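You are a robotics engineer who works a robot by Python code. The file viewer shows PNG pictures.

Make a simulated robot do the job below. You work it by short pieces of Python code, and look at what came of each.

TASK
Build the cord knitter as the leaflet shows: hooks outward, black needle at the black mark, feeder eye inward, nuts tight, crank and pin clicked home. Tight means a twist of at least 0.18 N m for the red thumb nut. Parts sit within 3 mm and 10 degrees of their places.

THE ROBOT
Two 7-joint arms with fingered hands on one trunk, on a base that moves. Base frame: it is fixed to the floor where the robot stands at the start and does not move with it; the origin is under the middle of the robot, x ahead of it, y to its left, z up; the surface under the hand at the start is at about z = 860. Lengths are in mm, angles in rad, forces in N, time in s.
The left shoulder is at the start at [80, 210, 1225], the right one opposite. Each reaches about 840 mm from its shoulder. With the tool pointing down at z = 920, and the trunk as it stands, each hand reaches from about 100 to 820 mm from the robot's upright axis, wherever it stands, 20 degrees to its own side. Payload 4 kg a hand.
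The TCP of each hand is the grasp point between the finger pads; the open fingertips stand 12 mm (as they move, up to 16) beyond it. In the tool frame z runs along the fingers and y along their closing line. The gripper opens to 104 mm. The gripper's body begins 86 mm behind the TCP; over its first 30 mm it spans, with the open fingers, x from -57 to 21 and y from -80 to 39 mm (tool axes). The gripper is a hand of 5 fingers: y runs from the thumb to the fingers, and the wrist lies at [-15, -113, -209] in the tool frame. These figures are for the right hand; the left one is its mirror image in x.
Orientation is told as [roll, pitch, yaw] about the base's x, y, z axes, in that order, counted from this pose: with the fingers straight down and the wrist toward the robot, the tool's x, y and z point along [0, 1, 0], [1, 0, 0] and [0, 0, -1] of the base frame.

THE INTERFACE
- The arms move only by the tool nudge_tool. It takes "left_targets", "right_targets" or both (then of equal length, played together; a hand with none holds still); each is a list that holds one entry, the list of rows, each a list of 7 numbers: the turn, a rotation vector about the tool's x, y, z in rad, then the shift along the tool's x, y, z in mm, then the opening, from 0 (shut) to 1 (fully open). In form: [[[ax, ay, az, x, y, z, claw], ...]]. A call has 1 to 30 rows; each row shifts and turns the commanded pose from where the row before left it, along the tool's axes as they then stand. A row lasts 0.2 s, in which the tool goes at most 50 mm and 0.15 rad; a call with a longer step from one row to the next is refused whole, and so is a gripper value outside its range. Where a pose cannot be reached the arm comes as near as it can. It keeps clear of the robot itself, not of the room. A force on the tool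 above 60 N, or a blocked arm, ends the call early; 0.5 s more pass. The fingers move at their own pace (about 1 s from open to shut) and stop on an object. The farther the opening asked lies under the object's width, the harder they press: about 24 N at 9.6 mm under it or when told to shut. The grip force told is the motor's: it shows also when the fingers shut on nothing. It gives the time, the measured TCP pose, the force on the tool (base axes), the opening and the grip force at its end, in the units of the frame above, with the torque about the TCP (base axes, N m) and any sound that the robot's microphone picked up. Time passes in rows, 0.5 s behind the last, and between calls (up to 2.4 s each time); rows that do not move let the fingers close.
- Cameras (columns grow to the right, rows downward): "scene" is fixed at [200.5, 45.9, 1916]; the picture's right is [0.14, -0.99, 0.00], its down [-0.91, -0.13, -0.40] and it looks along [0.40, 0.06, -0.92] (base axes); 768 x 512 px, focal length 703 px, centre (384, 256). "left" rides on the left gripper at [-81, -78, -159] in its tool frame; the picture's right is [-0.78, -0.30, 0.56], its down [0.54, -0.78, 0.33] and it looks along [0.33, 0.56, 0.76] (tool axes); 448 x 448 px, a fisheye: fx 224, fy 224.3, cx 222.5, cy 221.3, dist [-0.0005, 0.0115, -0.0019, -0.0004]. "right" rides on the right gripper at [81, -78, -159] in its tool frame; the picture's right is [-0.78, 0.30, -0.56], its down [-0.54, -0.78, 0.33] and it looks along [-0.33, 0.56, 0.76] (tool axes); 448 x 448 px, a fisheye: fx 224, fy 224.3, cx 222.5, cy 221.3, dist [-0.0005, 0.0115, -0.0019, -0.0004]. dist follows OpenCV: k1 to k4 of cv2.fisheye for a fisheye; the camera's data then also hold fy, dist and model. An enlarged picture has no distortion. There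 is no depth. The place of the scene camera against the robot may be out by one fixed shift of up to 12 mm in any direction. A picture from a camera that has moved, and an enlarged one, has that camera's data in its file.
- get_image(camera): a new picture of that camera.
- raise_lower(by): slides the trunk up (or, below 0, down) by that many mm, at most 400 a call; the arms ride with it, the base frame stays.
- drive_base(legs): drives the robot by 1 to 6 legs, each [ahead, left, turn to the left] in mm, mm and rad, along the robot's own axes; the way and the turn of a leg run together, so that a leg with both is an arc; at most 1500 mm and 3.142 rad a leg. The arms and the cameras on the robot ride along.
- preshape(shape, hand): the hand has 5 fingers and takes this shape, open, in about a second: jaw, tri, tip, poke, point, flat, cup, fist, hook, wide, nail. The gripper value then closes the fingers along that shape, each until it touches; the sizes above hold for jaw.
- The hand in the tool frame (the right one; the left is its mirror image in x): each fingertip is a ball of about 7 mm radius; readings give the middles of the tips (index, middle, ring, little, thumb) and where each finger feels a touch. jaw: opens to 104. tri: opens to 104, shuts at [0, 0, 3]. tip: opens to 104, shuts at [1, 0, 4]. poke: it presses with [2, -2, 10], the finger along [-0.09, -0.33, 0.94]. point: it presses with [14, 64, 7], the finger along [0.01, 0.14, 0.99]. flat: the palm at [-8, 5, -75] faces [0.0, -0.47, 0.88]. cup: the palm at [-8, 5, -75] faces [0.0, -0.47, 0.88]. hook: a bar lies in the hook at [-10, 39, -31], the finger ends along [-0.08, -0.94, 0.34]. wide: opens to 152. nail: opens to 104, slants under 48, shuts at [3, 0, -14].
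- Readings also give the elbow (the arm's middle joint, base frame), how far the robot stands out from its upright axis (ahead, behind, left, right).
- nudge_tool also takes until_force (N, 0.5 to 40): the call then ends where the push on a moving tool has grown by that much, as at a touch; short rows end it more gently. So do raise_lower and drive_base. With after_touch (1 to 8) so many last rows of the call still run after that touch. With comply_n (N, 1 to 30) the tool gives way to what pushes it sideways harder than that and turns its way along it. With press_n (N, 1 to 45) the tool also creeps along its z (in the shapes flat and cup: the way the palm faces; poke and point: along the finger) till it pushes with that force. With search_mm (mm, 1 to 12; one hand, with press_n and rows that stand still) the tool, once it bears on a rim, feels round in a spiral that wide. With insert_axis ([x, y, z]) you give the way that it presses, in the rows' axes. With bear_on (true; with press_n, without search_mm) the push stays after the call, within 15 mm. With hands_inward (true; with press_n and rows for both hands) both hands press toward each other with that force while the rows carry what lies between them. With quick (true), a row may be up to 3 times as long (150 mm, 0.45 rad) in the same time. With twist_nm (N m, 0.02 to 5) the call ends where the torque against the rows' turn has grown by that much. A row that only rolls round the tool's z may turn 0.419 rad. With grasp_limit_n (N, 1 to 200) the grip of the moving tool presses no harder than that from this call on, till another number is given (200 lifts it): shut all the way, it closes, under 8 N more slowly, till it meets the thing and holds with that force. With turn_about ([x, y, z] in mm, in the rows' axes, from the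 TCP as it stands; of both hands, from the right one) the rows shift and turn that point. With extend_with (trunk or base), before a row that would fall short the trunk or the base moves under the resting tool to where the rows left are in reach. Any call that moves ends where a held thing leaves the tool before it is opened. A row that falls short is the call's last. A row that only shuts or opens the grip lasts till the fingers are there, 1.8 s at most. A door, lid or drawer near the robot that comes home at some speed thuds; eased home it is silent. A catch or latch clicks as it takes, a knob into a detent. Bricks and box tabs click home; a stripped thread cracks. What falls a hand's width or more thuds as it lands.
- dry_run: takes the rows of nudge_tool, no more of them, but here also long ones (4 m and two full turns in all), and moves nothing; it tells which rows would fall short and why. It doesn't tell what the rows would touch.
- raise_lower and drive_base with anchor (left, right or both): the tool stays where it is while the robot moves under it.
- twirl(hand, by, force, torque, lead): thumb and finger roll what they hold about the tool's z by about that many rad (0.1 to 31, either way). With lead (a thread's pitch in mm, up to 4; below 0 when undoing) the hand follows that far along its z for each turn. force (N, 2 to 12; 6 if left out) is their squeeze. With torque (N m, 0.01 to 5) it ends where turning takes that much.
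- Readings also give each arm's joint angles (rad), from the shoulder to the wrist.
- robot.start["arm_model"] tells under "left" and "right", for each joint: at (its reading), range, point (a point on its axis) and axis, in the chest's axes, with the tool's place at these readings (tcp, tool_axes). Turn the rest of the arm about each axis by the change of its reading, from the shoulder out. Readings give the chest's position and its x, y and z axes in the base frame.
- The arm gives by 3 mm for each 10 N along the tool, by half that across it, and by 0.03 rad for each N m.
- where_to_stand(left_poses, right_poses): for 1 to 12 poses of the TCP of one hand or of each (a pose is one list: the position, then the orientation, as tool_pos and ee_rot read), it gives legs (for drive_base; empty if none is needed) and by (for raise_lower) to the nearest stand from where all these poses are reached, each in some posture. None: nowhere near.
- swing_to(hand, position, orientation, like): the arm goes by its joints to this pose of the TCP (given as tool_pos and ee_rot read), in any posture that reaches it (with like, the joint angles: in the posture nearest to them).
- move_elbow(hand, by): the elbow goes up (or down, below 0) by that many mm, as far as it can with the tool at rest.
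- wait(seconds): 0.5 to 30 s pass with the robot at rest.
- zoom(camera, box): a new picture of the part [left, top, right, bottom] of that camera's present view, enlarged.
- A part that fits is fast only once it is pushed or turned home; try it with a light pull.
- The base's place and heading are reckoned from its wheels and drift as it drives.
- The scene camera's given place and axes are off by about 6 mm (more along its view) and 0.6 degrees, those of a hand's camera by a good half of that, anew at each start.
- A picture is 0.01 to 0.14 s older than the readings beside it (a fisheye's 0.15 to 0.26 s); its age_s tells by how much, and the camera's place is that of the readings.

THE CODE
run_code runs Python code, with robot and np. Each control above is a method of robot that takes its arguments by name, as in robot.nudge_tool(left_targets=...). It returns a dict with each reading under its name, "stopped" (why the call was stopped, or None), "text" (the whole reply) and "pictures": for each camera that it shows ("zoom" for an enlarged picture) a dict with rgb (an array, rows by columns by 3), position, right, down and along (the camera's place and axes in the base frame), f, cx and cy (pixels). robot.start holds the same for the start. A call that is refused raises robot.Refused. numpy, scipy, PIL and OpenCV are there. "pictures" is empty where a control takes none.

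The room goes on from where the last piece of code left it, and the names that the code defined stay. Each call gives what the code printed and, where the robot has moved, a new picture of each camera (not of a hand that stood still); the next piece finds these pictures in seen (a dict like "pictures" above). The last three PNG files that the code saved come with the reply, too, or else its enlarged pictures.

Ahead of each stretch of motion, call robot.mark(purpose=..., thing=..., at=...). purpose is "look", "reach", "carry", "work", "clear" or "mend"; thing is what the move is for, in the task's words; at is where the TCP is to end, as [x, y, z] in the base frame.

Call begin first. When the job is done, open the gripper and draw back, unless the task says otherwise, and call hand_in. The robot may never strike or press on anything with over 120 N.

Request:
begin()

```text
The code runs in /workdir/runs/start0.
t: 0.0
left_tool_pos: [531.2, 263.1, 1143.5]
left_ee_rot: [-0.002, 0.0, 0.001]
left_contact_force: [-1.2, 1.1, -0.6]
left_moment: [-0.04, 0.0, 0.0]
left_gripper_width: 103.8
left_grasp_force: 0.1
left_shape: jaw
left_fingertips: [[-5.6, 58.1, 2.1], [11.4, 58.8, 4.4], [27.8, 59.6, 0.4], [42.4, 56.7, -19.1], [-0.2, -58.8, 2.4]]
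left_joint angles: [0.562, 1.159, -0.461, 1.703, 0.616, -2.016, 0.278]
left_elbow: [304.2, 362.7, 1088.2]
right_tool_pos: [474.9, -130.3, 1106.1]
right_ee_rot: [0.0, 0.002, 0.0]
right_contact_force: [0.3, -0.5, 0.0]
right_moment: [-0.01, 0.0, -0.02]
right_gripper_width: 103.7
right_grasp_force: 0.1
right_shape: jaw
right_fingertips: [[6.2, 57.2, 2.7], [-10.5, 59.4, 4.0], [-27.6, 58.9, -1.1], [-43.1, 56.7, -18.5], [0.3, -58.6, 1.8]]
right_joint angles: [-0.752, 1.042, 0.618, 1.962, -0.737, -2.014, -0.407]
right_elbow: [254.9, -29.3, 1061.4]
trunk travel left (down, up): [-600.0, 240.0]
robot x, y, heading: [-0.9, 0.1, 0.003]
stands out: [608.0, 270.0, 430.0, 300.0]
chest position: [4.9, 1.1, 1225.6]
chest axes: [[1.0, 0.0, -0.0028], [0.0, 1.0, -0.001], [0.0028, 0.001, 1.0]]
at 0 s; pictures: scene, right, left
```

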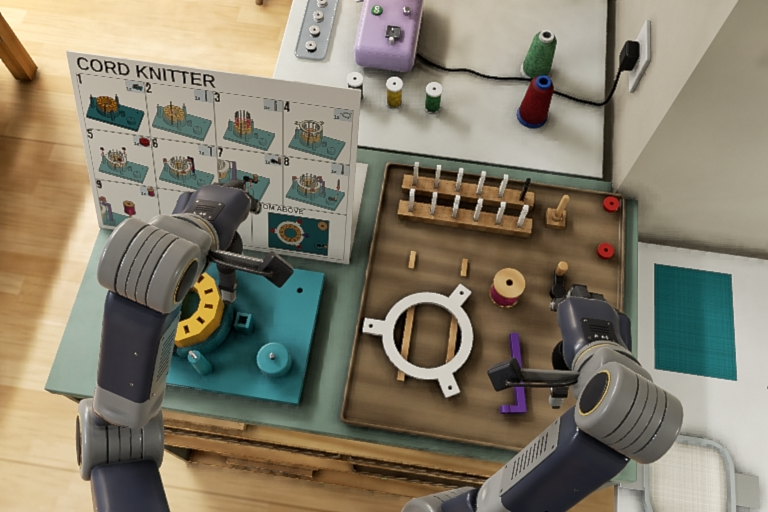

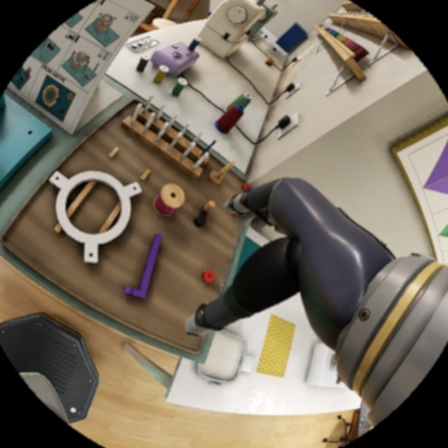

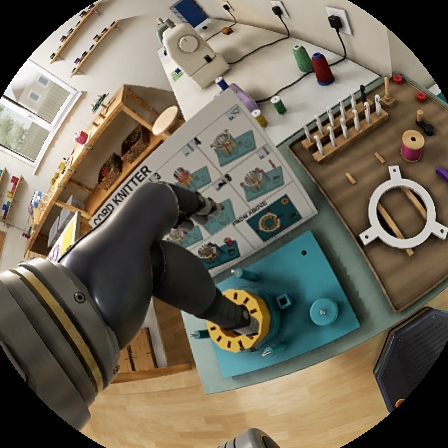

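```python
from PIL import Image
import cv2
print(robot.start.keys())
print(robot.start['arm_model'])
def save(p,name,scale=1):
    im=Image.fromarray(np.asarray(p['rgb']).astype(np.uint8))
    if scale!=1: im=im.resize((int(im.width*scale),int(im.height*scale)),Image.LANCZOS)
    im.save(name)
r=robot.zoom(camera='scene',box=[60,45,220,165]); z1=r['pictures']['zoom']
print({k:(v if k!='rgb' else v.shape) for k,v in z1.items()})
r=robot.zoom(camera='scene',box=[205,70,365,190]); z2=r['pictures']['zoom']
r=robot.zoom(camera='scene',box=[205,150,365,270]); z3=r['pictures']['zoom']
save(z1,'a.png');save(z2,'b.png');save(z3,'c.png')
```

```text
dict_keys(['stopped', 'text', 't', 'left_tool_pos', 'left_ee_rot', 'left_contact_force', 'left_moment', 'left_gripper_width', 'left_grasp_force', 'left_shape', 'left_fingertips', 'left_joint angles', 'left_elbow', 'right_tool_pos', 'right_ee_rot', 'right_contact_force', 'right_moment', 'right_gripper_width', 'right_grasp_force', 'right_shape', 'right_fingertips', 'right_joint angles', 'right_elbow', 'trunk travel left (down, up)', 'robot x, y, heading', 'stands out', 'chest position', 'chest axes', 'pictures', 'arm_model'])
{'left': {'at': [0.56217, 1.15942, -0.46024, 1.70274, 0.61662, -2.01533, 0.27751], 'range': [[-1.8675, 1.8675], [-1.15192, 2.16421], [-2.56563, 2.56563], [0.03491, 2.56563], [-2.86234, 2.86234], [-2.00713, 2.00713], [-3.00197, 3.00197]], 'point': [[76.4, 208.7, 70.5], [76.6, 208.8, 0.5], [146.5, 252.8, -35.2], [298.8, 359.2, -135.1], [323.4, 326.2, -46.1], [411.3, 275.5, 130.9], [453.6, 275.6, 75.2]], 'axis': [[-0.0028, -0.001, 1.0], [0.533, -0.8461, 0.0007], [-0.7766, -0.4889, 0.3973], [0.3284, -0.8524, -0.407], [-0.4308, 0.2483, -0.8676], [-0.2182, -0.9615, -0.1668], [-0.6053, -0.0008, 0.796]], 'slides': [False,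 False, False, False, False, False, False], 'tcp': [525.6, 260.7, -77.9], 'tool_axes': [[0.0001, 1.0, 0.001], [1.0, -0.0001, 0.0043], [0.0043, 0.001, -1.0]]}, 'right': {'at': [-0.75311, 1.04266, 0.6182, 1.96245, -0.73688, -2.01481, -0.40596], 'range': [[-1.8675, 1.8675], [-1.15192, 2.16421], [-2.56563, 2.56563], [0.03491, 2.56563], [-2.86234, 2.86234], [-2.00713, 2.00713], [-3.00197, 3.00197]], 'point': [[76.4, -211.3, 70.1], [76.6, -211.2, 0.1], [133.4, -158.0, -45.0], [252.2, -31.0, -164.5], [273.7, -75.1, -79.6], [355.3, -148.1, 92.5], [397.7, -148.0, 36.8]], 'axis': [[0.0028, 0.001, -1.0], [0.6839, -0.7296, 0.0012], [0.6315, 0.5912, -0.5016], [0.3457, -0.7938, -0.5004], [0.4004, -0.3575, 0.8437], [-0.3143, -0.9185, -0.2401], [0.6053, 0.0009, -0.796]], 'slides': [False, False, False, False, False, False, False], 'tcp': [469.7, -132.8, -116.2], 'tool_axes': [[0.0, 1.0, 0.0011], [1.0, 0.0, 0.0044], [0.0044, 0.0011, -1.0]]}}
{'position': array([ 200.5,   45.9, 1916. ]), 'right': array([ 0.1426, -0.9898,  0.    ]), 'down': array([-0.9063, -0.1306, -0.4018]), 'along': array([ 0.3977,  0.0573, -0.9157]), 'f': 3001.0, 'cx': 1425.1, 'cy': 900.3, 'age_s': 0.032, 'rgb': (512, 768, 3)}
at 0 s; pictures: a.png, b.png, c.png
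```

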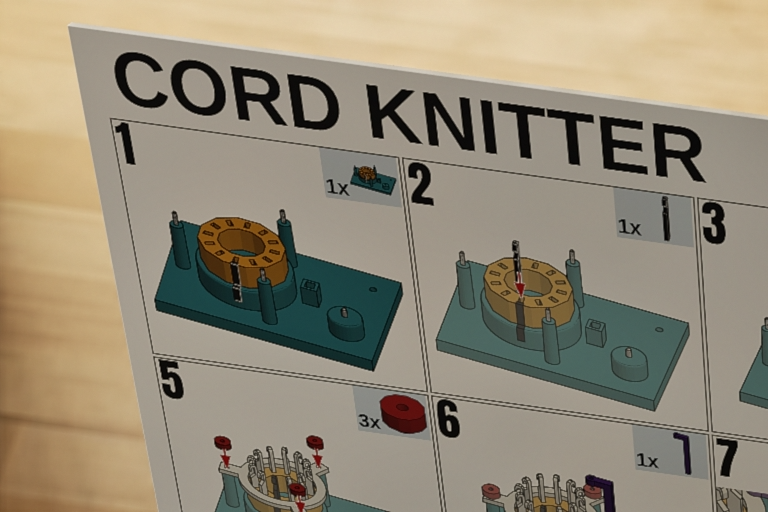

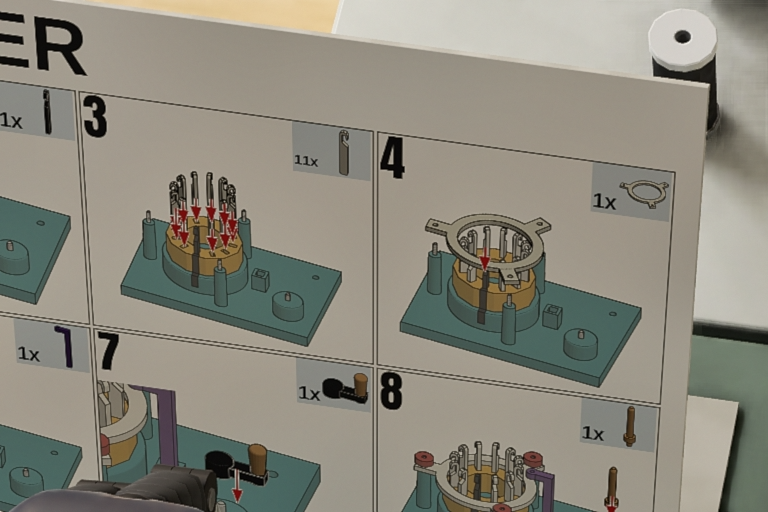

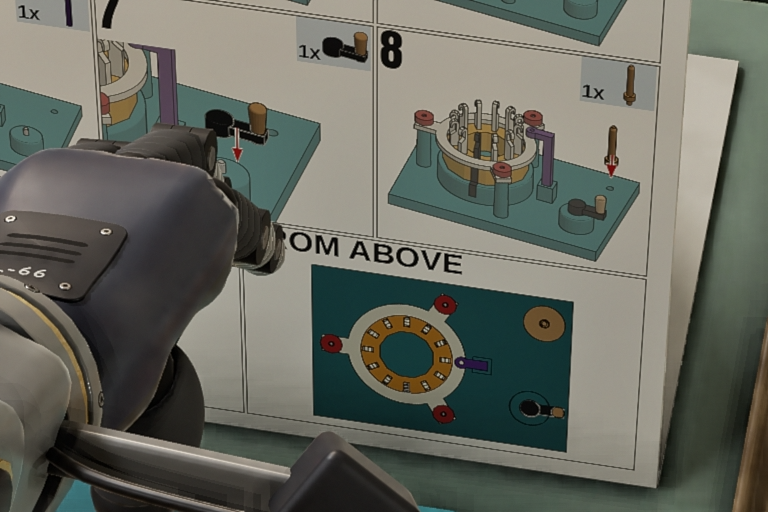

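```python
def Z(cam,box,name=None):
    p=robot.zoom(camera=cam,box=box)['pictures']['zoom']
    if name: save(p,name)
    return p
z4=Z('scene',[75,125,225,235],'a.png')
z5=Z('left',[140,120,320,300],'b.png')
z6=Z('scene',[380,150,580,270],'c.png')
```

```text
at 0 s; pictures: a.png, b.png, c.png
```

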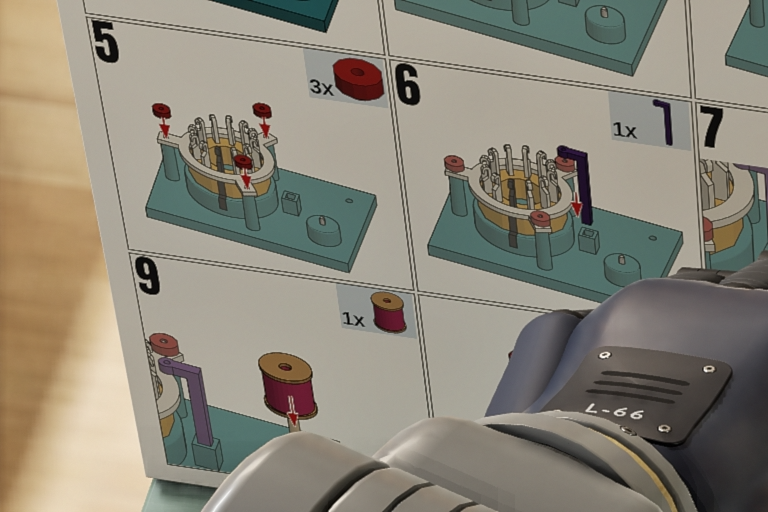

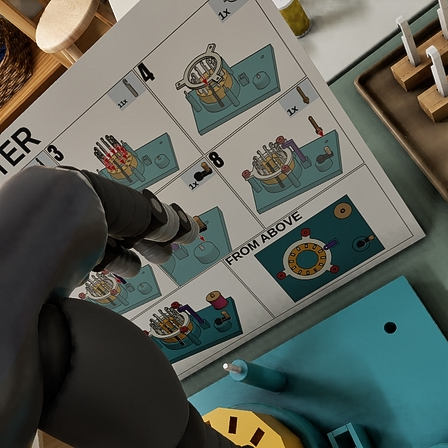

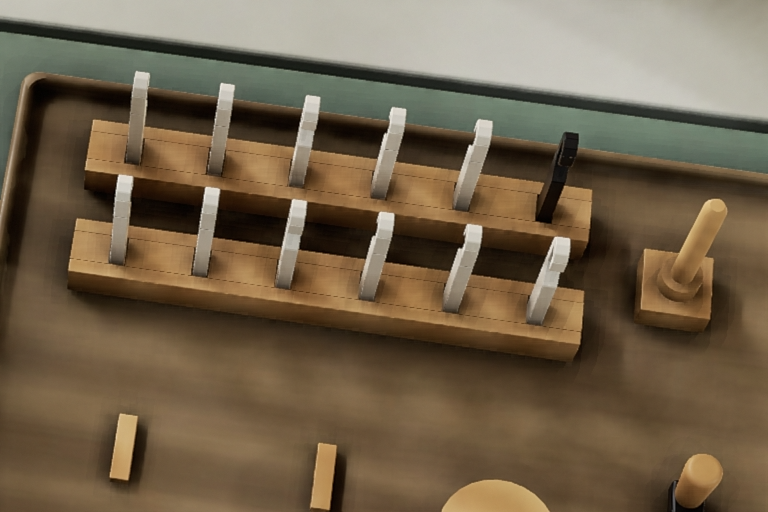

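```python
z7=Z('scene',[390,155,470,225],'a.png')
z8=Z('scene',[465,165,545,235],'b.png')
z9=Z('scene',[150,260,340,410],'c.png')
```

```text
at 0 s; pictures: a.png, b.png, c.png
```

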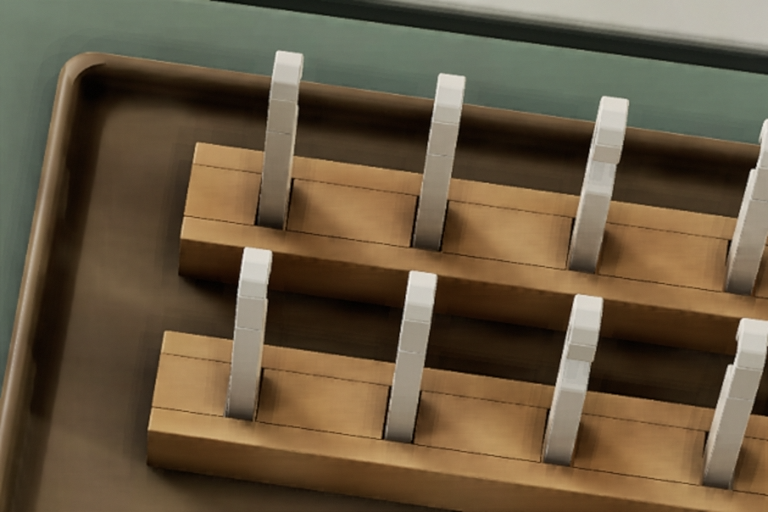

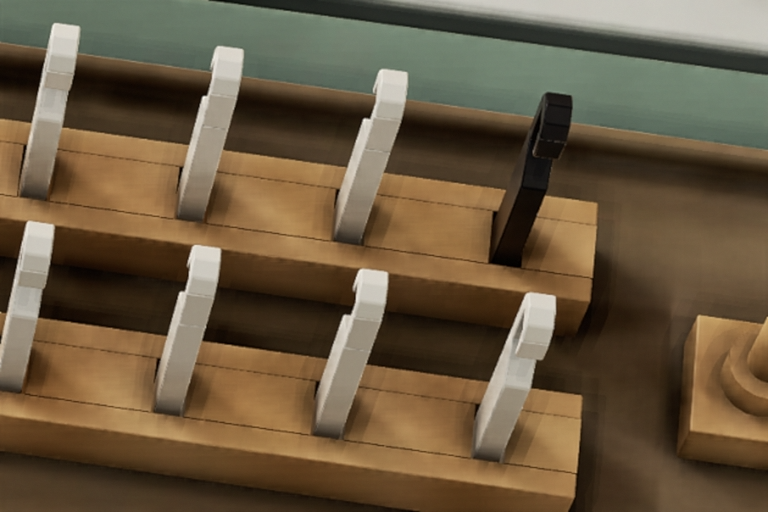

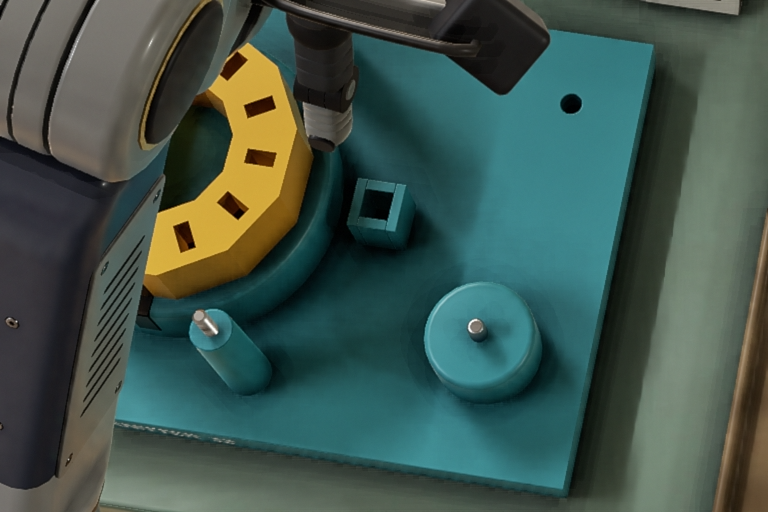

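```python
z10=Z('left',[180,240,360,400],'a.png')
z11=Z('left',[295,70,415,170],'b.png')
z12=Z('right',[115,90,235,200],'c.png')
```

```text
at 0 s; pictures: a.png, b.png, c.png
```

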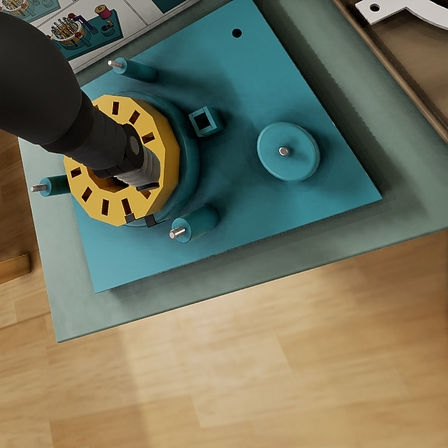

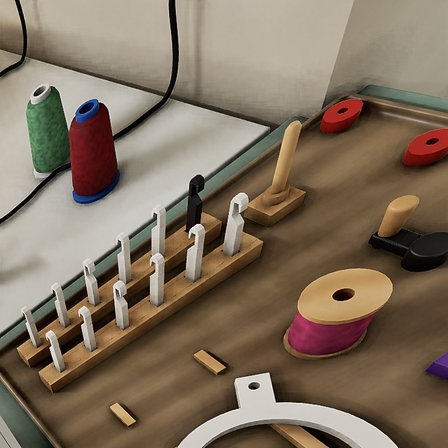

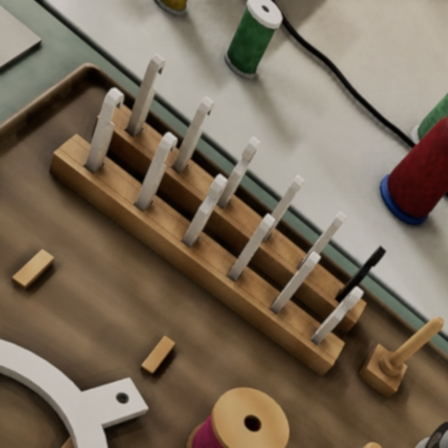

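```python
p=Z('scene',[260,203,340,258],'a.png')
p=Z('scene',[280,150,360,208],'b.png')
p=Z('scene',[160,80,230,135],'c.png')
```

```text
at 0 s; pictures: a.png, b.png, c.png
```

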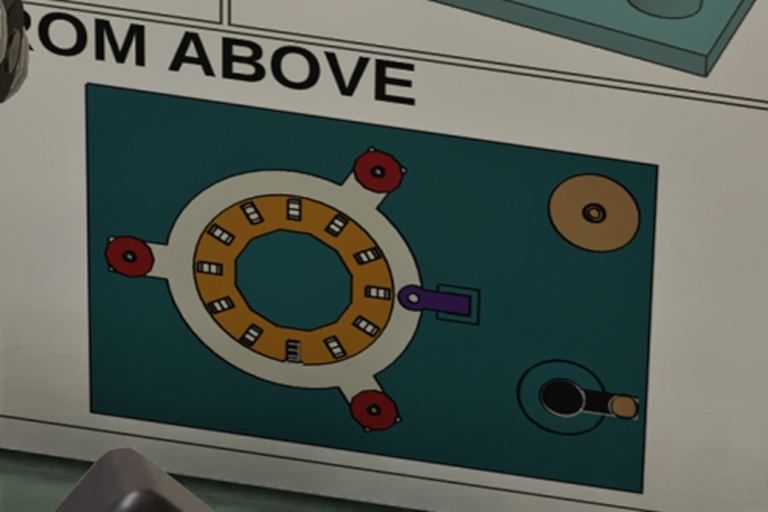

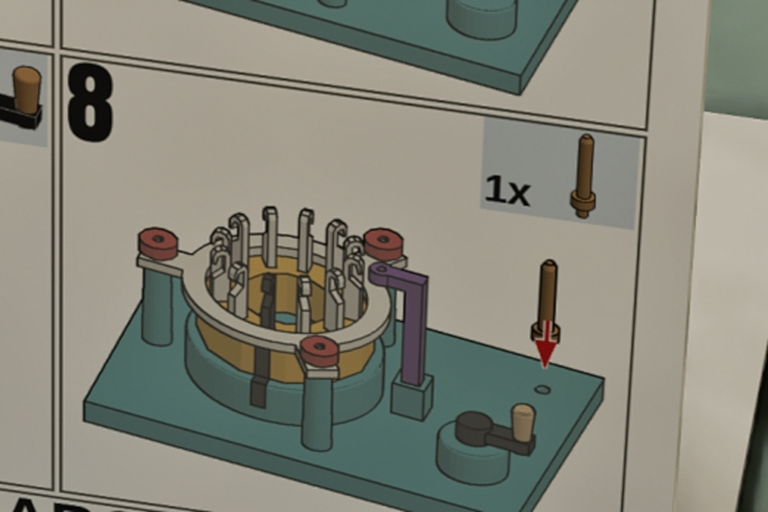

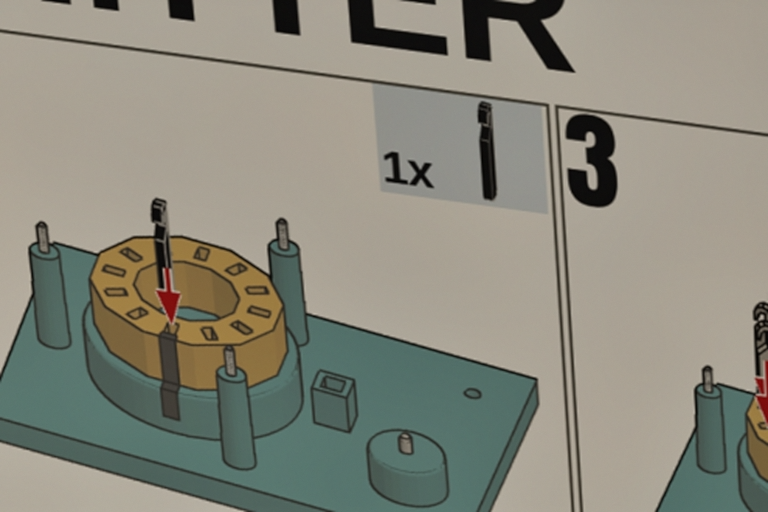

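```python
p=Z('scene',[350,275,500,405],'a.png')
p=Z('scene',[480,180,640,320],'b.png')
p=Z('right',[110,170,250,310],'c.png')
```

```text
at 0 s; pictures: a.png, b.png, c.png
```

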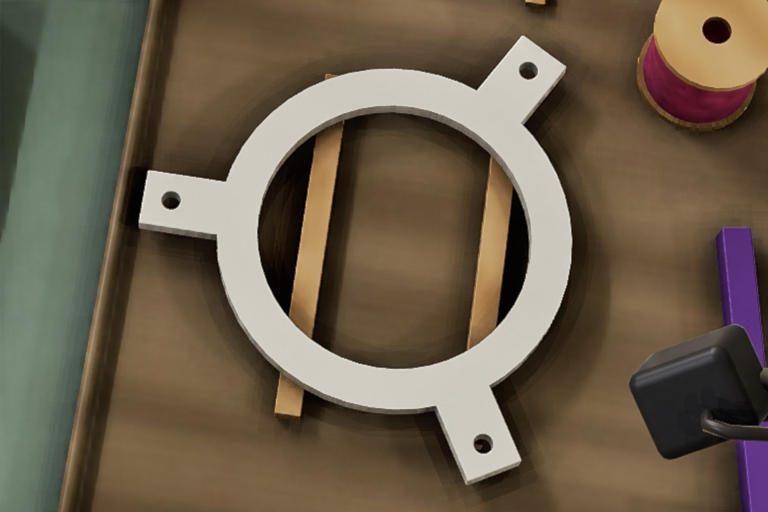

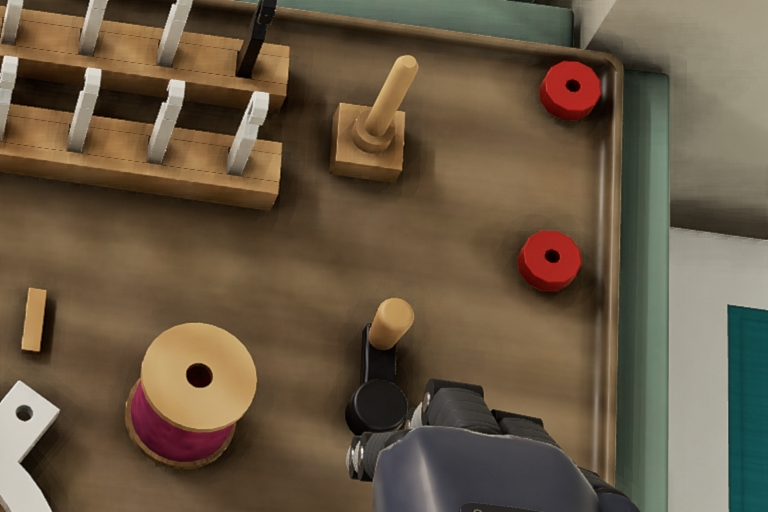

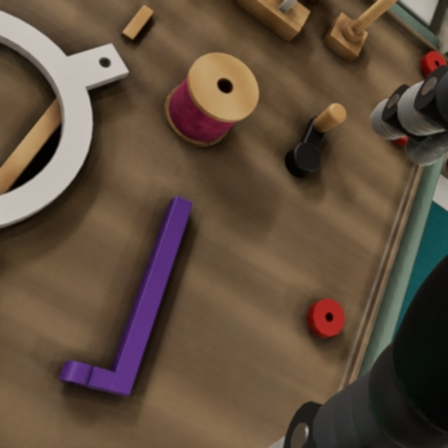

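```python
from scipy.spatial.transform import Rotation as Rot
from PIL import ImageDraw
np.set_printoptions(precision=2,suppress=True,linewidth=160)
S0=robot.start['pictures']
for c in S0: print(c,{k:(v if k!='rgb' else v.shape) for k,v in S0[c].items()})
print({k:(v if k!='rgb' else v.shape) for k,v in z10.items()})
def camR(p):
    M=np.array([p['right'],p['down'],p['along']],float).T
    U,_,Vt=np.linalg.svd(M); return U@Vt
def rayc(p,u,v):
    fx=p['f']; fy=p.get('fy',fx)
    x=(u-p['cx'])/fx; y=(v-p['cy'])/fy
    if p.get('dist') is not None and 'fish' in str(p.get('model','')):
        k=p['dist']; td=np.hypot(x,y); t=td
        for _ in range(20):
            f=t*(1+k[0]*t**2+k[1]*t**4+k[2]*t**6+k[3]*t**8)-td
            df=1+3*k[0]*t**2+5*k[1]*t**4+7*k[2]*t**6+9*k[3]*t**8
            t-=f/df
        s=np.sin(t)/max(td,1e-9); d=np.array([x*s,y*s,np.cos(t)])
    else: d=np.array([x,y,1.0])
    return d/np.linalg.norm(d)
def ray(p,u,v): return np.array(p['position'],float),camR(p)@rayc(p,u,v)
def projc(p,c):
    fx=p['f']; fy=p.get('fy',fx)
    if p.get('dist') is not None and 'fish' in str(p.get('model','')):
        k=p['dist']; r=np.hypot(c[0],c[1]); t=np.arctan2(r,c[2])
        td=t*(1+k[0]*t**2+k[1]*t**4+k[2]*t**6+k[3]*t**8)
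        return np.array([p['cx']+fx*td*c[0]/max(r,1e-9),p['cy']+fy*td*c[1]/max(r,1e-9)])
    return np.array([p['cx']+fx*c[0]/c[2],p['cy']+fy*c[1]/c[2]])
def proj(p,X): return projc(p,camR(p).T@(np.array(X,float)-np.array(p['position'])))
def onz(p,u,v,z):
    o,d=ray(p,u,v); return o+d*(z-o[2])/d[2]
def tri(obs):
    A=np.zeros((3,3));b=np.zeros(3);rs=[]
    for p,u,v in obs:
        o,d=ray(p,u,v); M=np.eye(3)-np.outer(d,d); A+=M;b+=M@o; rs.append((o,d))
    X=np.linalg.solve(A,b)
    return X,np.array([np.linalg.norm(np.cross(X-o,d)) for o,d in rs])
zring=Z('scene',[350,275,500,405]); ztray=Z('scene',[480,180,640,320]); zR=Z('right',[110,170,250,310])
print('pin hole',tri([(z9,571,103),(z10,236.5,33)]))
print('crank stud',tri([(z9,476,327),(z10,284,151)]))
print('near stud',tri([(z9,199,316),(z10,172,235)]))
print('plate corner',tri([(z9,567,491),(z10,382,197)]))
print('spool top',tri([(ztray,199,375),(z11,343,295),(zR,225,86)]))
print('ring hole',tri([(zring,528,70),(z11,253,386),(zR,105,62)]))
print('pin top',tri([(ztray,406,62),(z11,295,124),(z12,438,322)]))
print('nut1',tri([(ztray,573,85),(z11,343,109)]))
print('nut2',tri([(ztray,552,256),(z11,430,142)]))
print('black top',tri([(z8,558,98),(z11,199,177),(z12,381,249)]))
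```

```text
scene {'position': array([ 200.5,   45.9, 1916. ]), 'right': array([ 0.14, -0.99,  0.  ]), 'down': array([-0.91, -0.13, -0.4 ]), 'along': array([ 0.4 ,  0.06, -0.92]), 'f': 703.4, 'cx': 384.0, 'cy': 256.0, 'age_s': 0.032, 'rgb': (512, 768, 3)}
right {'position': array([ 398.8,  -49. , 1264.8]), 'right': array([ 0.3 , -0.78,  0.56]), 'down': array([-0.78, -0.54, -0.33]), 'along': array([ 0.55, -0.34, -0.76]), 'f': 224.0, 'cx': 222.5, 'cy': 221.3, 'fy': 224.3, 'dist': array([-0.  ,  0.01, -0.  , -0.  ]), 'model': 'fisheye', 'age_s': 0.205, 'rgb': (448, 448, 3)}
left {'position': array([ 454.5,  181.2, 1302.1]), 'right': array([-0.3 , -0.78, -0.56]), 'down': array([-0.78,  0.53, -0.33]), 'along': array([ 0.55,  0.33, -0.76]), 'f': 224.0, 'cx': 222.5, 'cy': 221.3, 'fy': 224.3, 'dist': array([-0.  ,  0.01, -0.  , -0.  ]), 'model': 'fisheye', 'age_s': 0.217, 'rgb': (448, 448, 3)}
{'position': array([ 454.5,  181.2, 1302.1]), 'right': array([-0.3 , -0.78, -0.56]), 'down': array([-0.78,  0.53, -0.33]), 'along': array([ 0.55,  0.33, -0.76]), 'f': 376.2, 'cx': 92.4, 'cy': -22.8, 'age_s': 0.217, 'rgb': (448, 448, 3)}
pin hole (array([591.23, 235.5 , 849.72]), array([7.69, 7.69]))
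crank stud (array([469.8 , 254.79, 856.37]), array([5.15, 5.15]))
near stud (array([440.38, 364.92, 921.37]), array([0.16, 0.16]))
plate corner (array([408.52, 202.88, 831.82]), array([6.05, 6.05]))
spool top (array([628.02, -86.83, 921.35]), array([11.04,  7.06,  4.97]))
ring hole (array([614.34, -19.22, 887.89]), array([11.25,  6.64,  5.23]))
pin top (array([ 765.65, -156.75,  956.63]), array([8.74, 7.69, 2.9 ]))
nut1 (array([ 807.22, -247.07,  884.23]), array([9.59, 9.59]))
nut2 (array([ 723.36, -241.53,  879.49]), array([10.2, 10.2]))
black top (array([790.15, -98.16, 953.49]), array([6.77, 5.77, 3.22]))
at 0 s; pictures: 020_zoom.png, 021_zoom.png, 022_zoom.png
```

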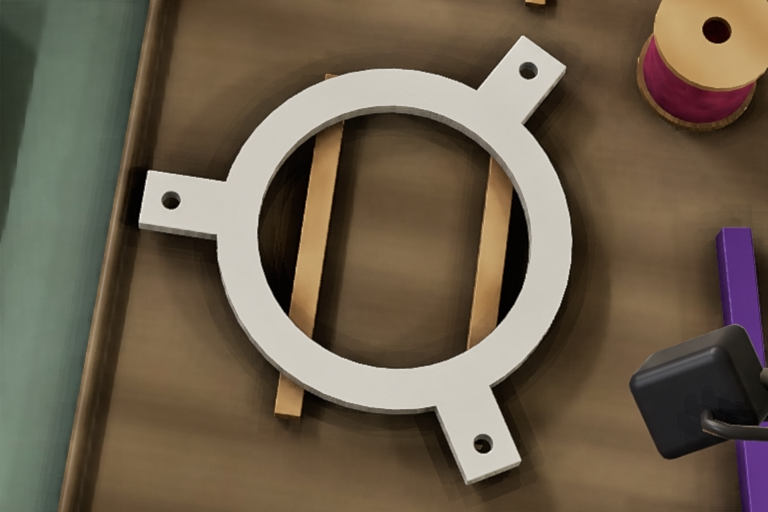

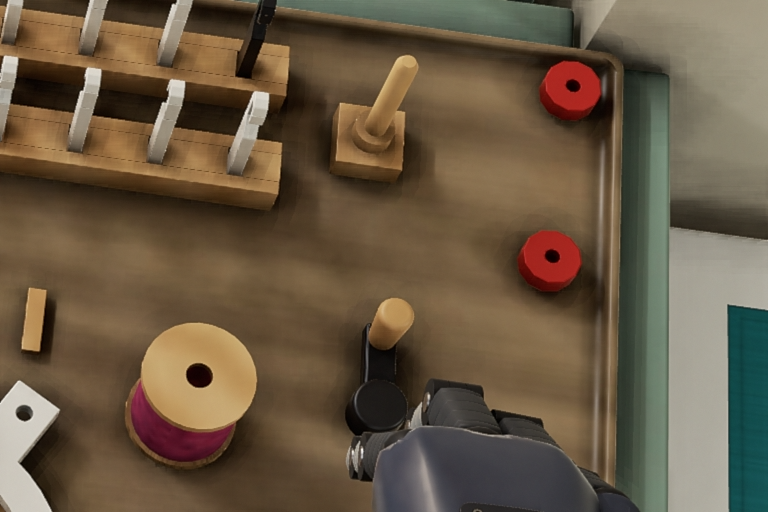

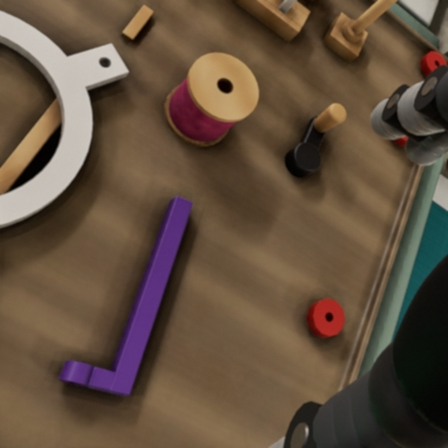

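```python
R0=np.array([[0,1,0],[1,0,0],[0,0,-1]],float).T
def Rtool(rpy): return Rot.from_euler('xyz',rpy).as_matrix()@R0
def rpy_of(R): return Rot.from_matrix(R@R0.T).as_euler('xyz')
ST=robot.start
def pose(st,h): return np.array(st[h+'_tool_pos'],float),Rtool(st[h+'_ee_rot'])
def mark_pts(p,pts,name,scale=2,col=(0,255,0),pj=None):
    pj=pj or proj
    im=Image.fromarray(np.asarray(p['rgb']).astype(np.uint8)); im=im.resize((im.width*scale,im.height*scale),Image.LANCZOS)
    d=ImageDraw.Draw(im)
    for i,X in enumerate(pts):
        u,v=(pj(p,X)+0.5)*scale
        d.line([u-6,v,u+6,v],fill=col); d.line([u,v-6,u,v+6],fill=col); d.text((u+5,v+3),str(i),fill=col)
    im.save(name)
P,R=pose(ST,'right'); tipsR=[P+R@np.array(t) for t in ST['right_fingertips']]
P,R=pose(ST,'left'); tipsL=[P+R@np.array(t) for t in ST['left_fingertips']]
np.set_printoptions(precision=4)
print(S0['right']['right'],S0['right']['dist'],S0['scene']['along'])
for h in ['right','left']:
    P,R=pose(ST,h); print(h,R.T@(S0[h]['position']-P)); print(R.T@camR(S0[h]))
np.set_printoptions(precision=2)
a=Z('right',[205,170,285,250]); mark_pts(a,tipsR,'a.png')
b=Z('right',[165,280,245,360]); mark_pts(b,tipsR,'b.png')
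c=Z('scene',[530,265,620,325]); mark_pts(c,tipsR,'c.png',1)
print(a['f'],a['cx'],a['cy'],a['along'])
```

```text
[ 0.2965 -0.7754  0.5577] [-0.0005  0.0115 -0.0019 -0.0004] [ 0.3977  0.0573 -0.9157]
right [  81.3     -76.4172 -158.5475]
[[-0.7753 -0.5351 -0.3355]
 [ 0.2954 -0.7768  0.5562]
 [-0.5582  0.3322  0.7603]]
left [ -82.1403  -76.7819 -158.436 ]
[[-0.7753  0.5363  0.3337]
 [-0.2984 -0.7765  0.555 ]
 [ 0.5567  0.3307  0.762 ]]
1206.7 95.8 288.5 [ 0.55 -0.34 -0.76]
at 0 s; pictures: a.png, b.png, c.png
```

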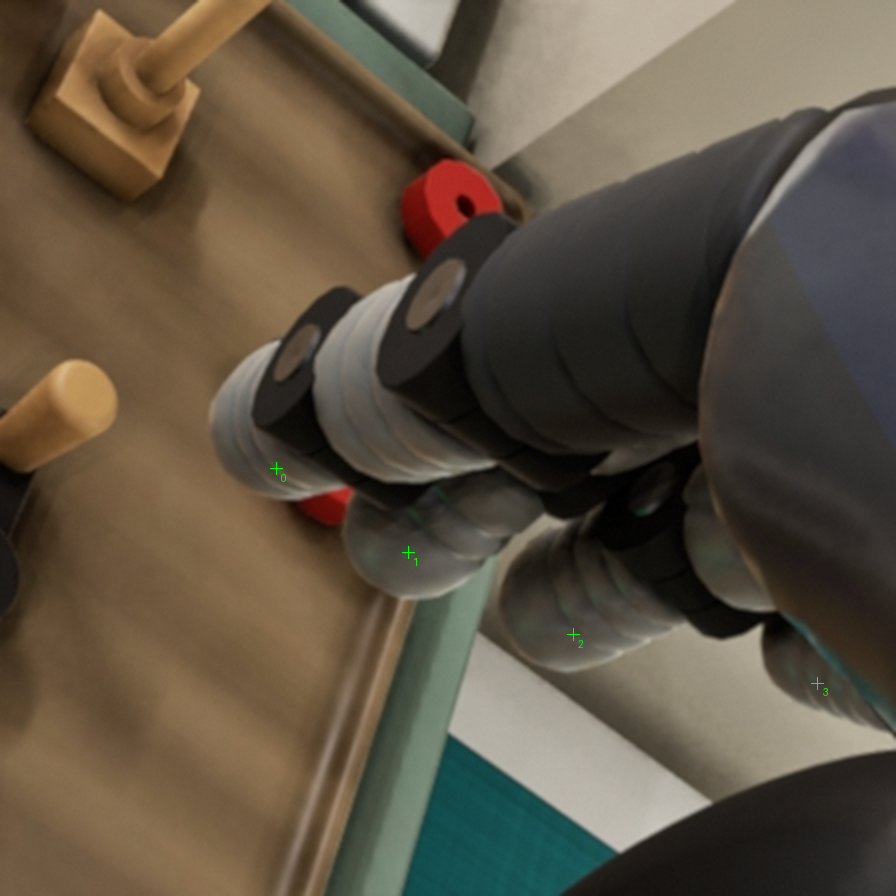

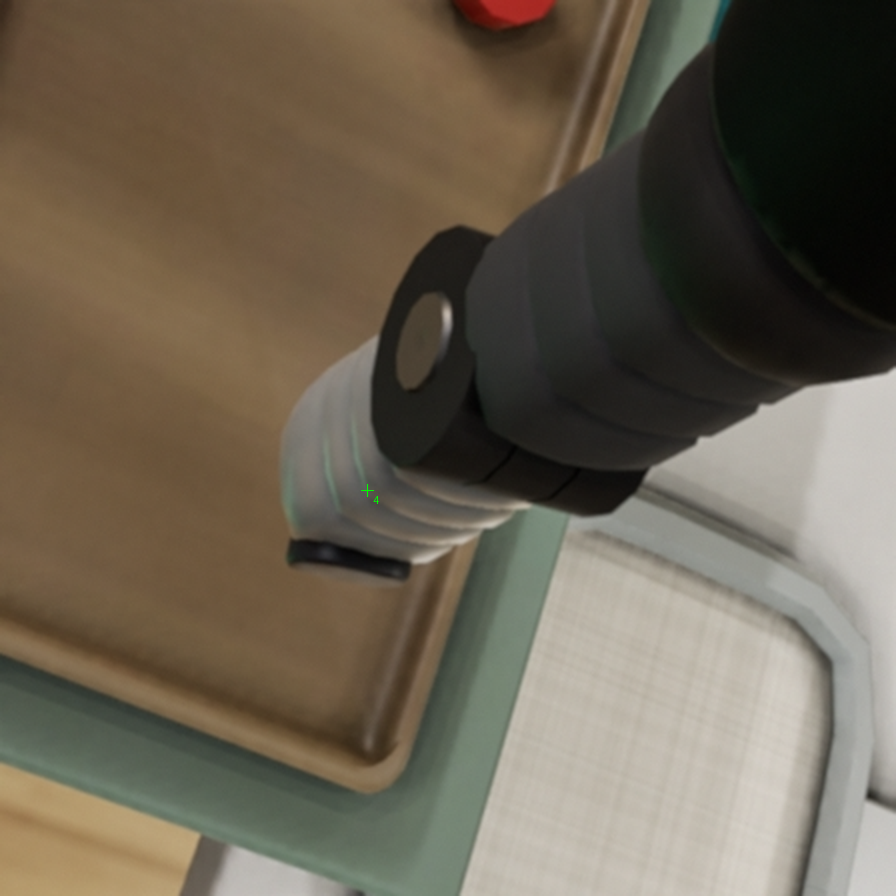

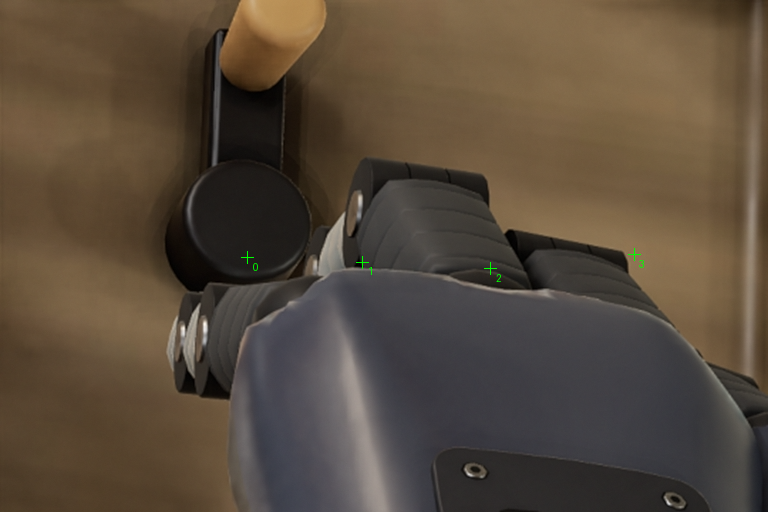

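```python
zl1=Z('left',[190,260,300,370]); save(zl1,'a.png',2)
zl2=Z('left',[350,160,448,260]); save(zl2,'b.png',2)
zr1=Z('right',[0,110,140,270]); save(zr1,'c.png',2)
```

```text
at 0 s; pictures: a.png, b.png, c.png
```

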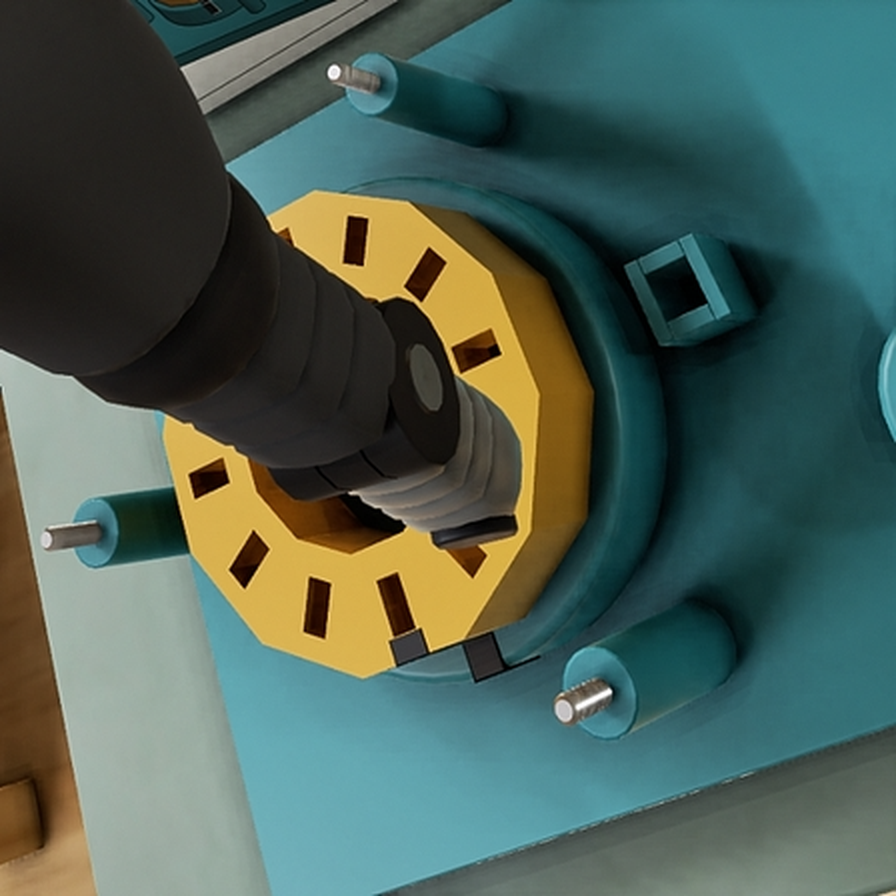

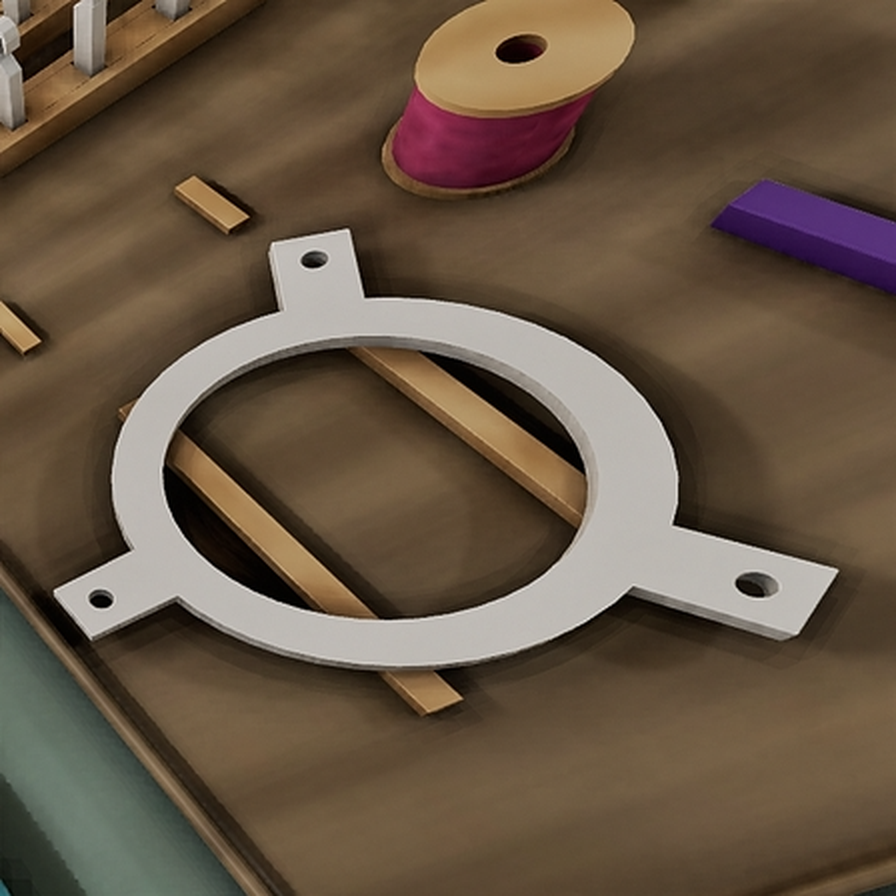

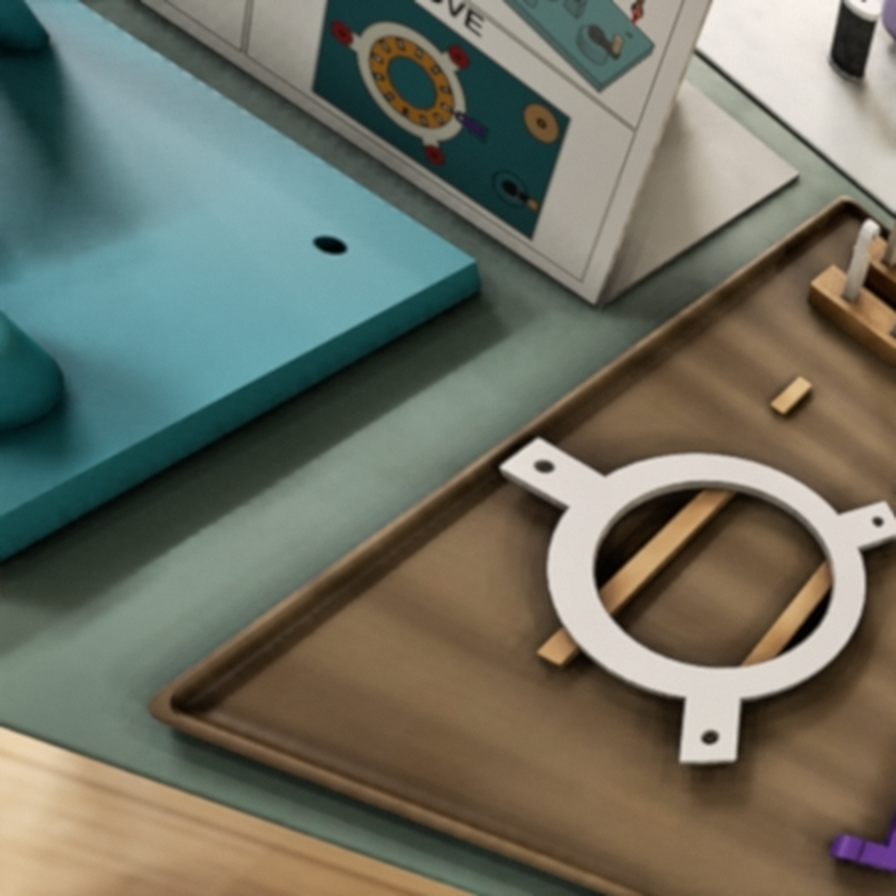

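```python
from scipy.optimize import least_squares
CAL={c:np.zeros(6) for c in ['scene','left','right']}
def camname(p):
    if 'cam' in p: return p['cam']
def tag(p,c): p['cam']=c; return p
for p in [z1,z2,z3,z4,z6,z7,z8,z9,zring,ztray,S0['scene']]: tag(p,'scene')
for p in [z5,z10,z11,zl1,zl2,S0['left']]: tag(p,'left')
for p in [z12,zR,zr1,S0['right']]: tag(p,'right')
def Z(cam,box,name=None,scale=1):
    p=tag(robot.zoom(camera=cam,box=[float(b) for b in box])['pictures']['zoom'],cam)
    if name: save(p,name,scale)
    return p
def cpose(p,cal=None):
    c=(cal or CAL)[p['cam']]
    if '_R' not in p: p['_R']=camR(p)
    R=p['_R']
    return np.array(p['position'],float)+R@c[3:], R@Rot.from_rotvec(c[:3]).as_matrix()
def ray(p,u,v):
    o,R=cpose(p); return o,R@rayc(p,u,v)
def proj(p,X):
    o,R=cpose(p); return projc(p,R.T@(np.array(X,float)-o))
OBS=[]
def ob(name,p,u,v,s=1,sig=1.0): OBS.append((name,p,u/s,v/s,sig))
ob('pinhole',z9,571,103);ob('pinhole',z10,236.5,33);ob('pinhole',zr1,330,245,2)
ob('crankstud',z9,476,327);ob('crankstud',z10,284,151)
ob('studN',z9,199,316);ob('studN',zl1,565,711,2)
ob('plNR',z9,567,491);ob('plNR',z10,382,197)
ob('plFR',z9,654,44);ob('plFR',zr1,476,262,2);ob('plFR',z5,403,277)
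ob('spool',ztray,199,375);ob('spool',zl2,521,48,2);ob('spool',zR,225,86)
ob('ringF',zring,528,70);ob('ringF',zl2,314,259,2);ob('ringF',zR,105,62);ob('ringF',zr1,878,521,2)
ob('ringL',zring,171,200);ob('ringL',zl2,101,598,2);ob('ringL',zr1,544,466,2)
ob('ringN',zring,483,443);ob('ringN',zl2,757,584,2);ob('ringN',zr1,710,737,2)
ob('pintop',ztray,406,62,1,2);ob('pintop',z11,295,124,1,2);ob('pintop',z12,438,322,1,2)
ob('nut1',ztray,573,85);ob('nut1',z11,343,109)
ob('nut2',ztray,552,256);ob('nut2',z11,430,142)
ob('slot270',z9,260,157);ob('slot270',zl1,476,351,2)
ob('slot300',z9,260,106);ob('slot300',zl1,426,275,2)
ob('slot330',z9,233,66);ob('slot330',zl1,355,241,2)
ob('leafBR',z3,657,487);ob('leafBR',z5,427,234);ob('leafBR',zr1,596,303,2)
ob('fa1',z3,573,301);ob('fa1',z5,348,187);ob('fa1',zr1,570,117,2)
ob('fa2',z3,567,452);ob('fa2',z5,384,248);ob('fa2',zr1,532,240,2)
ob('fa3',z3,314,415);ob('fa3',z5,296,304);ob('fa3',zr1,313,90,2)
PTS={}
def BA(obs,extra=None,verbose=True):
    names=sorted({o[0] for o in obs}); cams=['scene','left','right']
    x0=np.concatenate([CAL[c] for c in cams]+[PTS[n] if n in PTS else tri([(o[1],o[2],o[3]) for o in obs if o[0]==n])[0] for n in names])
    pr={'scene':[.008]*3+[9]*3,'left':[.004]*3+[2]*3,'right':[.004]*3+[2]*3}
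    def unp(x): return {c:x[6*i:6*i+6] for i,c in enumerate(cams)},{n:x[18+3*i:21+3*i] for i,n in enumerate(names)}
    def res(x):
        cal,pts=unp(x); r=[cal[c]/pr[c] for c in cams]; cache={}
        for n,p,u,v,s in obs:
            if id(p) not in cache: cache[id(p)]=cpose(p,cal)
            o,R=cache[id(p)]
            r.append((projc(p,R.T@(pts[n]-o))-[u,v])/s)
        if extra: r.append(np.array(extra(cal,pts)))
        return np.concatenate(r)
    s=least_squares(res,x0,x_scale='jac',loss='soft_l1')
    cal,pts=unp(s.x); CAL.update(cal); PTS.update(pts)
    r=res(s.x)[18:18+2*len(obs)].reshape(-1,2)
    if verbose:
        for c in cams: print(c,np.degrees(CAL[c][:3]),CAL[c][3:])
        for n in names: print(n,PTS[n],[round(float(np.hypot(*r[i])),1) for i,o in enumerate(obs) if o[0]==n])
def ex(cal,P):
    return [(P['plNR'][2]-P['plFR'][2])/.3,(P['pinhole'][2]-P['plFR'][2])/.3,(P['ringF'][2]-P['ringL'][2])/.3,(P['ringF'][2]-P['ringN'][2])/.3,(P['nut1'][2]-P['nut2'][2])/.3,(P['leafBR'][2]-861)/3,(P['slot270'][2]-P['slot330'][2])/.3,(P['slot270'][2]-P['slot300'][2])/.3]
BA(OBS,ex)
```

```text
scene [ 0.31  0.19 -0.48] [ 1.83 -8.28  2.03]
left [-0.09 -0.04  0.35] [-1.77 -0.21 -1.65]
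right [-0.13  0.2  -0.27] [-1.01  1.29  3.19]
crankstud [467.56 243.32 917.25] [0.1, 0.2]
fa1 [691.4  197.93 931.41] [0.8, 6.6, 0.6]
fa2 [657.44 198.46 870.44] [0.4, 1.2, 0.2]
fa3 [657.53 296.8  871.19] [0.2, 2.2, 0.6]
leafBR [651.88 162.74 861.8 ] [0.4, 0.6, 0.3]
nut1 [ 825.25 -257.73  871.64] [0.5, 1.0]
nut2 [ 736.58 -249.55  871.57] [0.7, 1.0]
pinhole [589.4  230.96 876.46] [0.7, 0.3, 0.7]
pintop [ 782.86 -165.3   943.49] [0.5, 0.4, 0.7]
plFR [624.2  198.23 876.42] [0.9, 0.5, 2.3]
plNR [412.65 197.14 876.37] [0.9, 2.5]
ringF [623.96 -23.35 876.77] [0.1, 0.5, 0.2, 0.2]
ringL [548.1  110.02 876.78] [0.1, 0.2, 0.4]
ringN [470.4  -22.37 876.78] [0.2, 0.1, 0.2]
slot270 [517.78 343.17 951.77] [0.3, 0.4]
slot300 [540.3  348.99 951.77] [0.4, 0.5]
slot330 [556.78 365.37 951.78] [0.3, 0.4]
spool [638.66 -92.53 910.17] [0.2, 0.1, 0.3]
studN [441.35 344.9  970.63] [0.1, 0.1]
at 0 s; pictures: none, as the robot has not moved
```

```python
print('black top',tri([(z8,558,98),(z11,199,177),(z12,381,249)]))
print('front1 top',tri([(z7,258,252),(z11,52,333),(z12,114,91)]))
print('back1 top',tri([(z7,290,56),(z11,25,309),(z12,158,59)]))
print('front6 top',tri([(z8,540,298),(z11,240,196),(z12,358,292)]))
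print('rack corner',tri([(z7,149,431),(z12,53,151)]))
print('rack corner',tri([(z8,577,474),(z12,329,364),(z11,263,241)]))
print('front1 foot',tri([(z7,228,416),(z12,86,165)]))
print('crank knob',tri([(ztray,394,314),(z11,407,201),(zR,336,113)]))
print('crank hub',tri([(ztray,380,404),(z11,431,245),(zR,307,158)]))
print('pinblock',tri([(ztray,403,173),(z12,387,389)]))
for uv in [(176,198),(192,202),(131,390),(115,372),(65,362),(62,378)]: print('feeder',onz(zR,*uv,874))
print('nut3',onz(zR,329,317,872))
# leaflet plane
n=np.cross(PTS['fa1']-PTS['fa2'],PTS['fa3']-PTS['fa2']); n/=np.linalg.norm(n); print(n)
def onpl(p,u,v,P0,n):
    o,d=ray(p,u,v); return o+d*((P0-o)@n)/(d@n)
print('leaf TL',onpl(z1,70,25,PTS['fa2'],n),'TR',onpl(z2,708,85,PTS['fa2'],n))
print('table edge',onz(S0['scene'],45,390,860),onz(S0['scene'],400,443,860),onz(S0['scene'],635,480,860))
print('wall',onz(S0['scene'],615,190,860),onz(S0['scene'],640,243,860))
Z('right',[0,280,200,448],'a.png',2); Z('scene',[100,360,500,512],'b.png'); Z('left',[290,95,370,175],'c.png',2);
```

```text
black top (array([ 809.32, -105.39,  938.41]), array([1.6 , 1.64, 0.83]))
front1 top (array([759.02,  75.91, 940.5 ]), array([2.15, 1.79, 1.18]))
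back1 top (array([812.76,  75.84, 936.38]), array([1.27, 0.93, 1.01]))
front6 top (array([ 760.77, -105.56,  936.56]), array([1.1 , 0.86, 0.36]))
rack corner (array([745.12,  96.02, 881.4 ]), array([0.12, 0.12]))
rack corner (array([ 749.26, -125.24,  875.13]), array([3.19, 2.68, 2.05]))
front1 foot (array([751.92,  78.38, 881.69]), array([0.48, 0.48]))
crank knob (array([ 683.09, -174.73,  900.79]), array([0.47, 0.68, 1.04]))
crank hub (array([ 653.68, -177.46,  871.01]), array([0.36, 0.5 , 0.53]))
pinblock (array([ 773.1 , -180.14,  863.06]), array([3.6, 3.6]))
feeder [ 569.03 -106.61  874.  ]
feeder [ 572.34 -116.89  874.  ]
feeder [ 455.12 -138.15  874.  ]
feeder [ 460.07 -125.34  874.  ]
feeder [454.06 -98.8  874.  ]
feeder [ 446.35 -101.72  874.  ]
nut3 [ 551.32 -240.88  872.  ]
[-0.87 -0.    0.49]
leaf TL [ 800.67  579.98 1129.85] TR [ 800.33  161.17 1126.77]
table edge [378.58 582.29 860.  ] [381.38  40.46 860.  ] [ 380.47 -302.53  860.  ]
wall [ 859.06 -266.    860.  ] [ 763.75 -308.87  860.  ]
at 0 s; pictures: a.png, b.png, c.png
```

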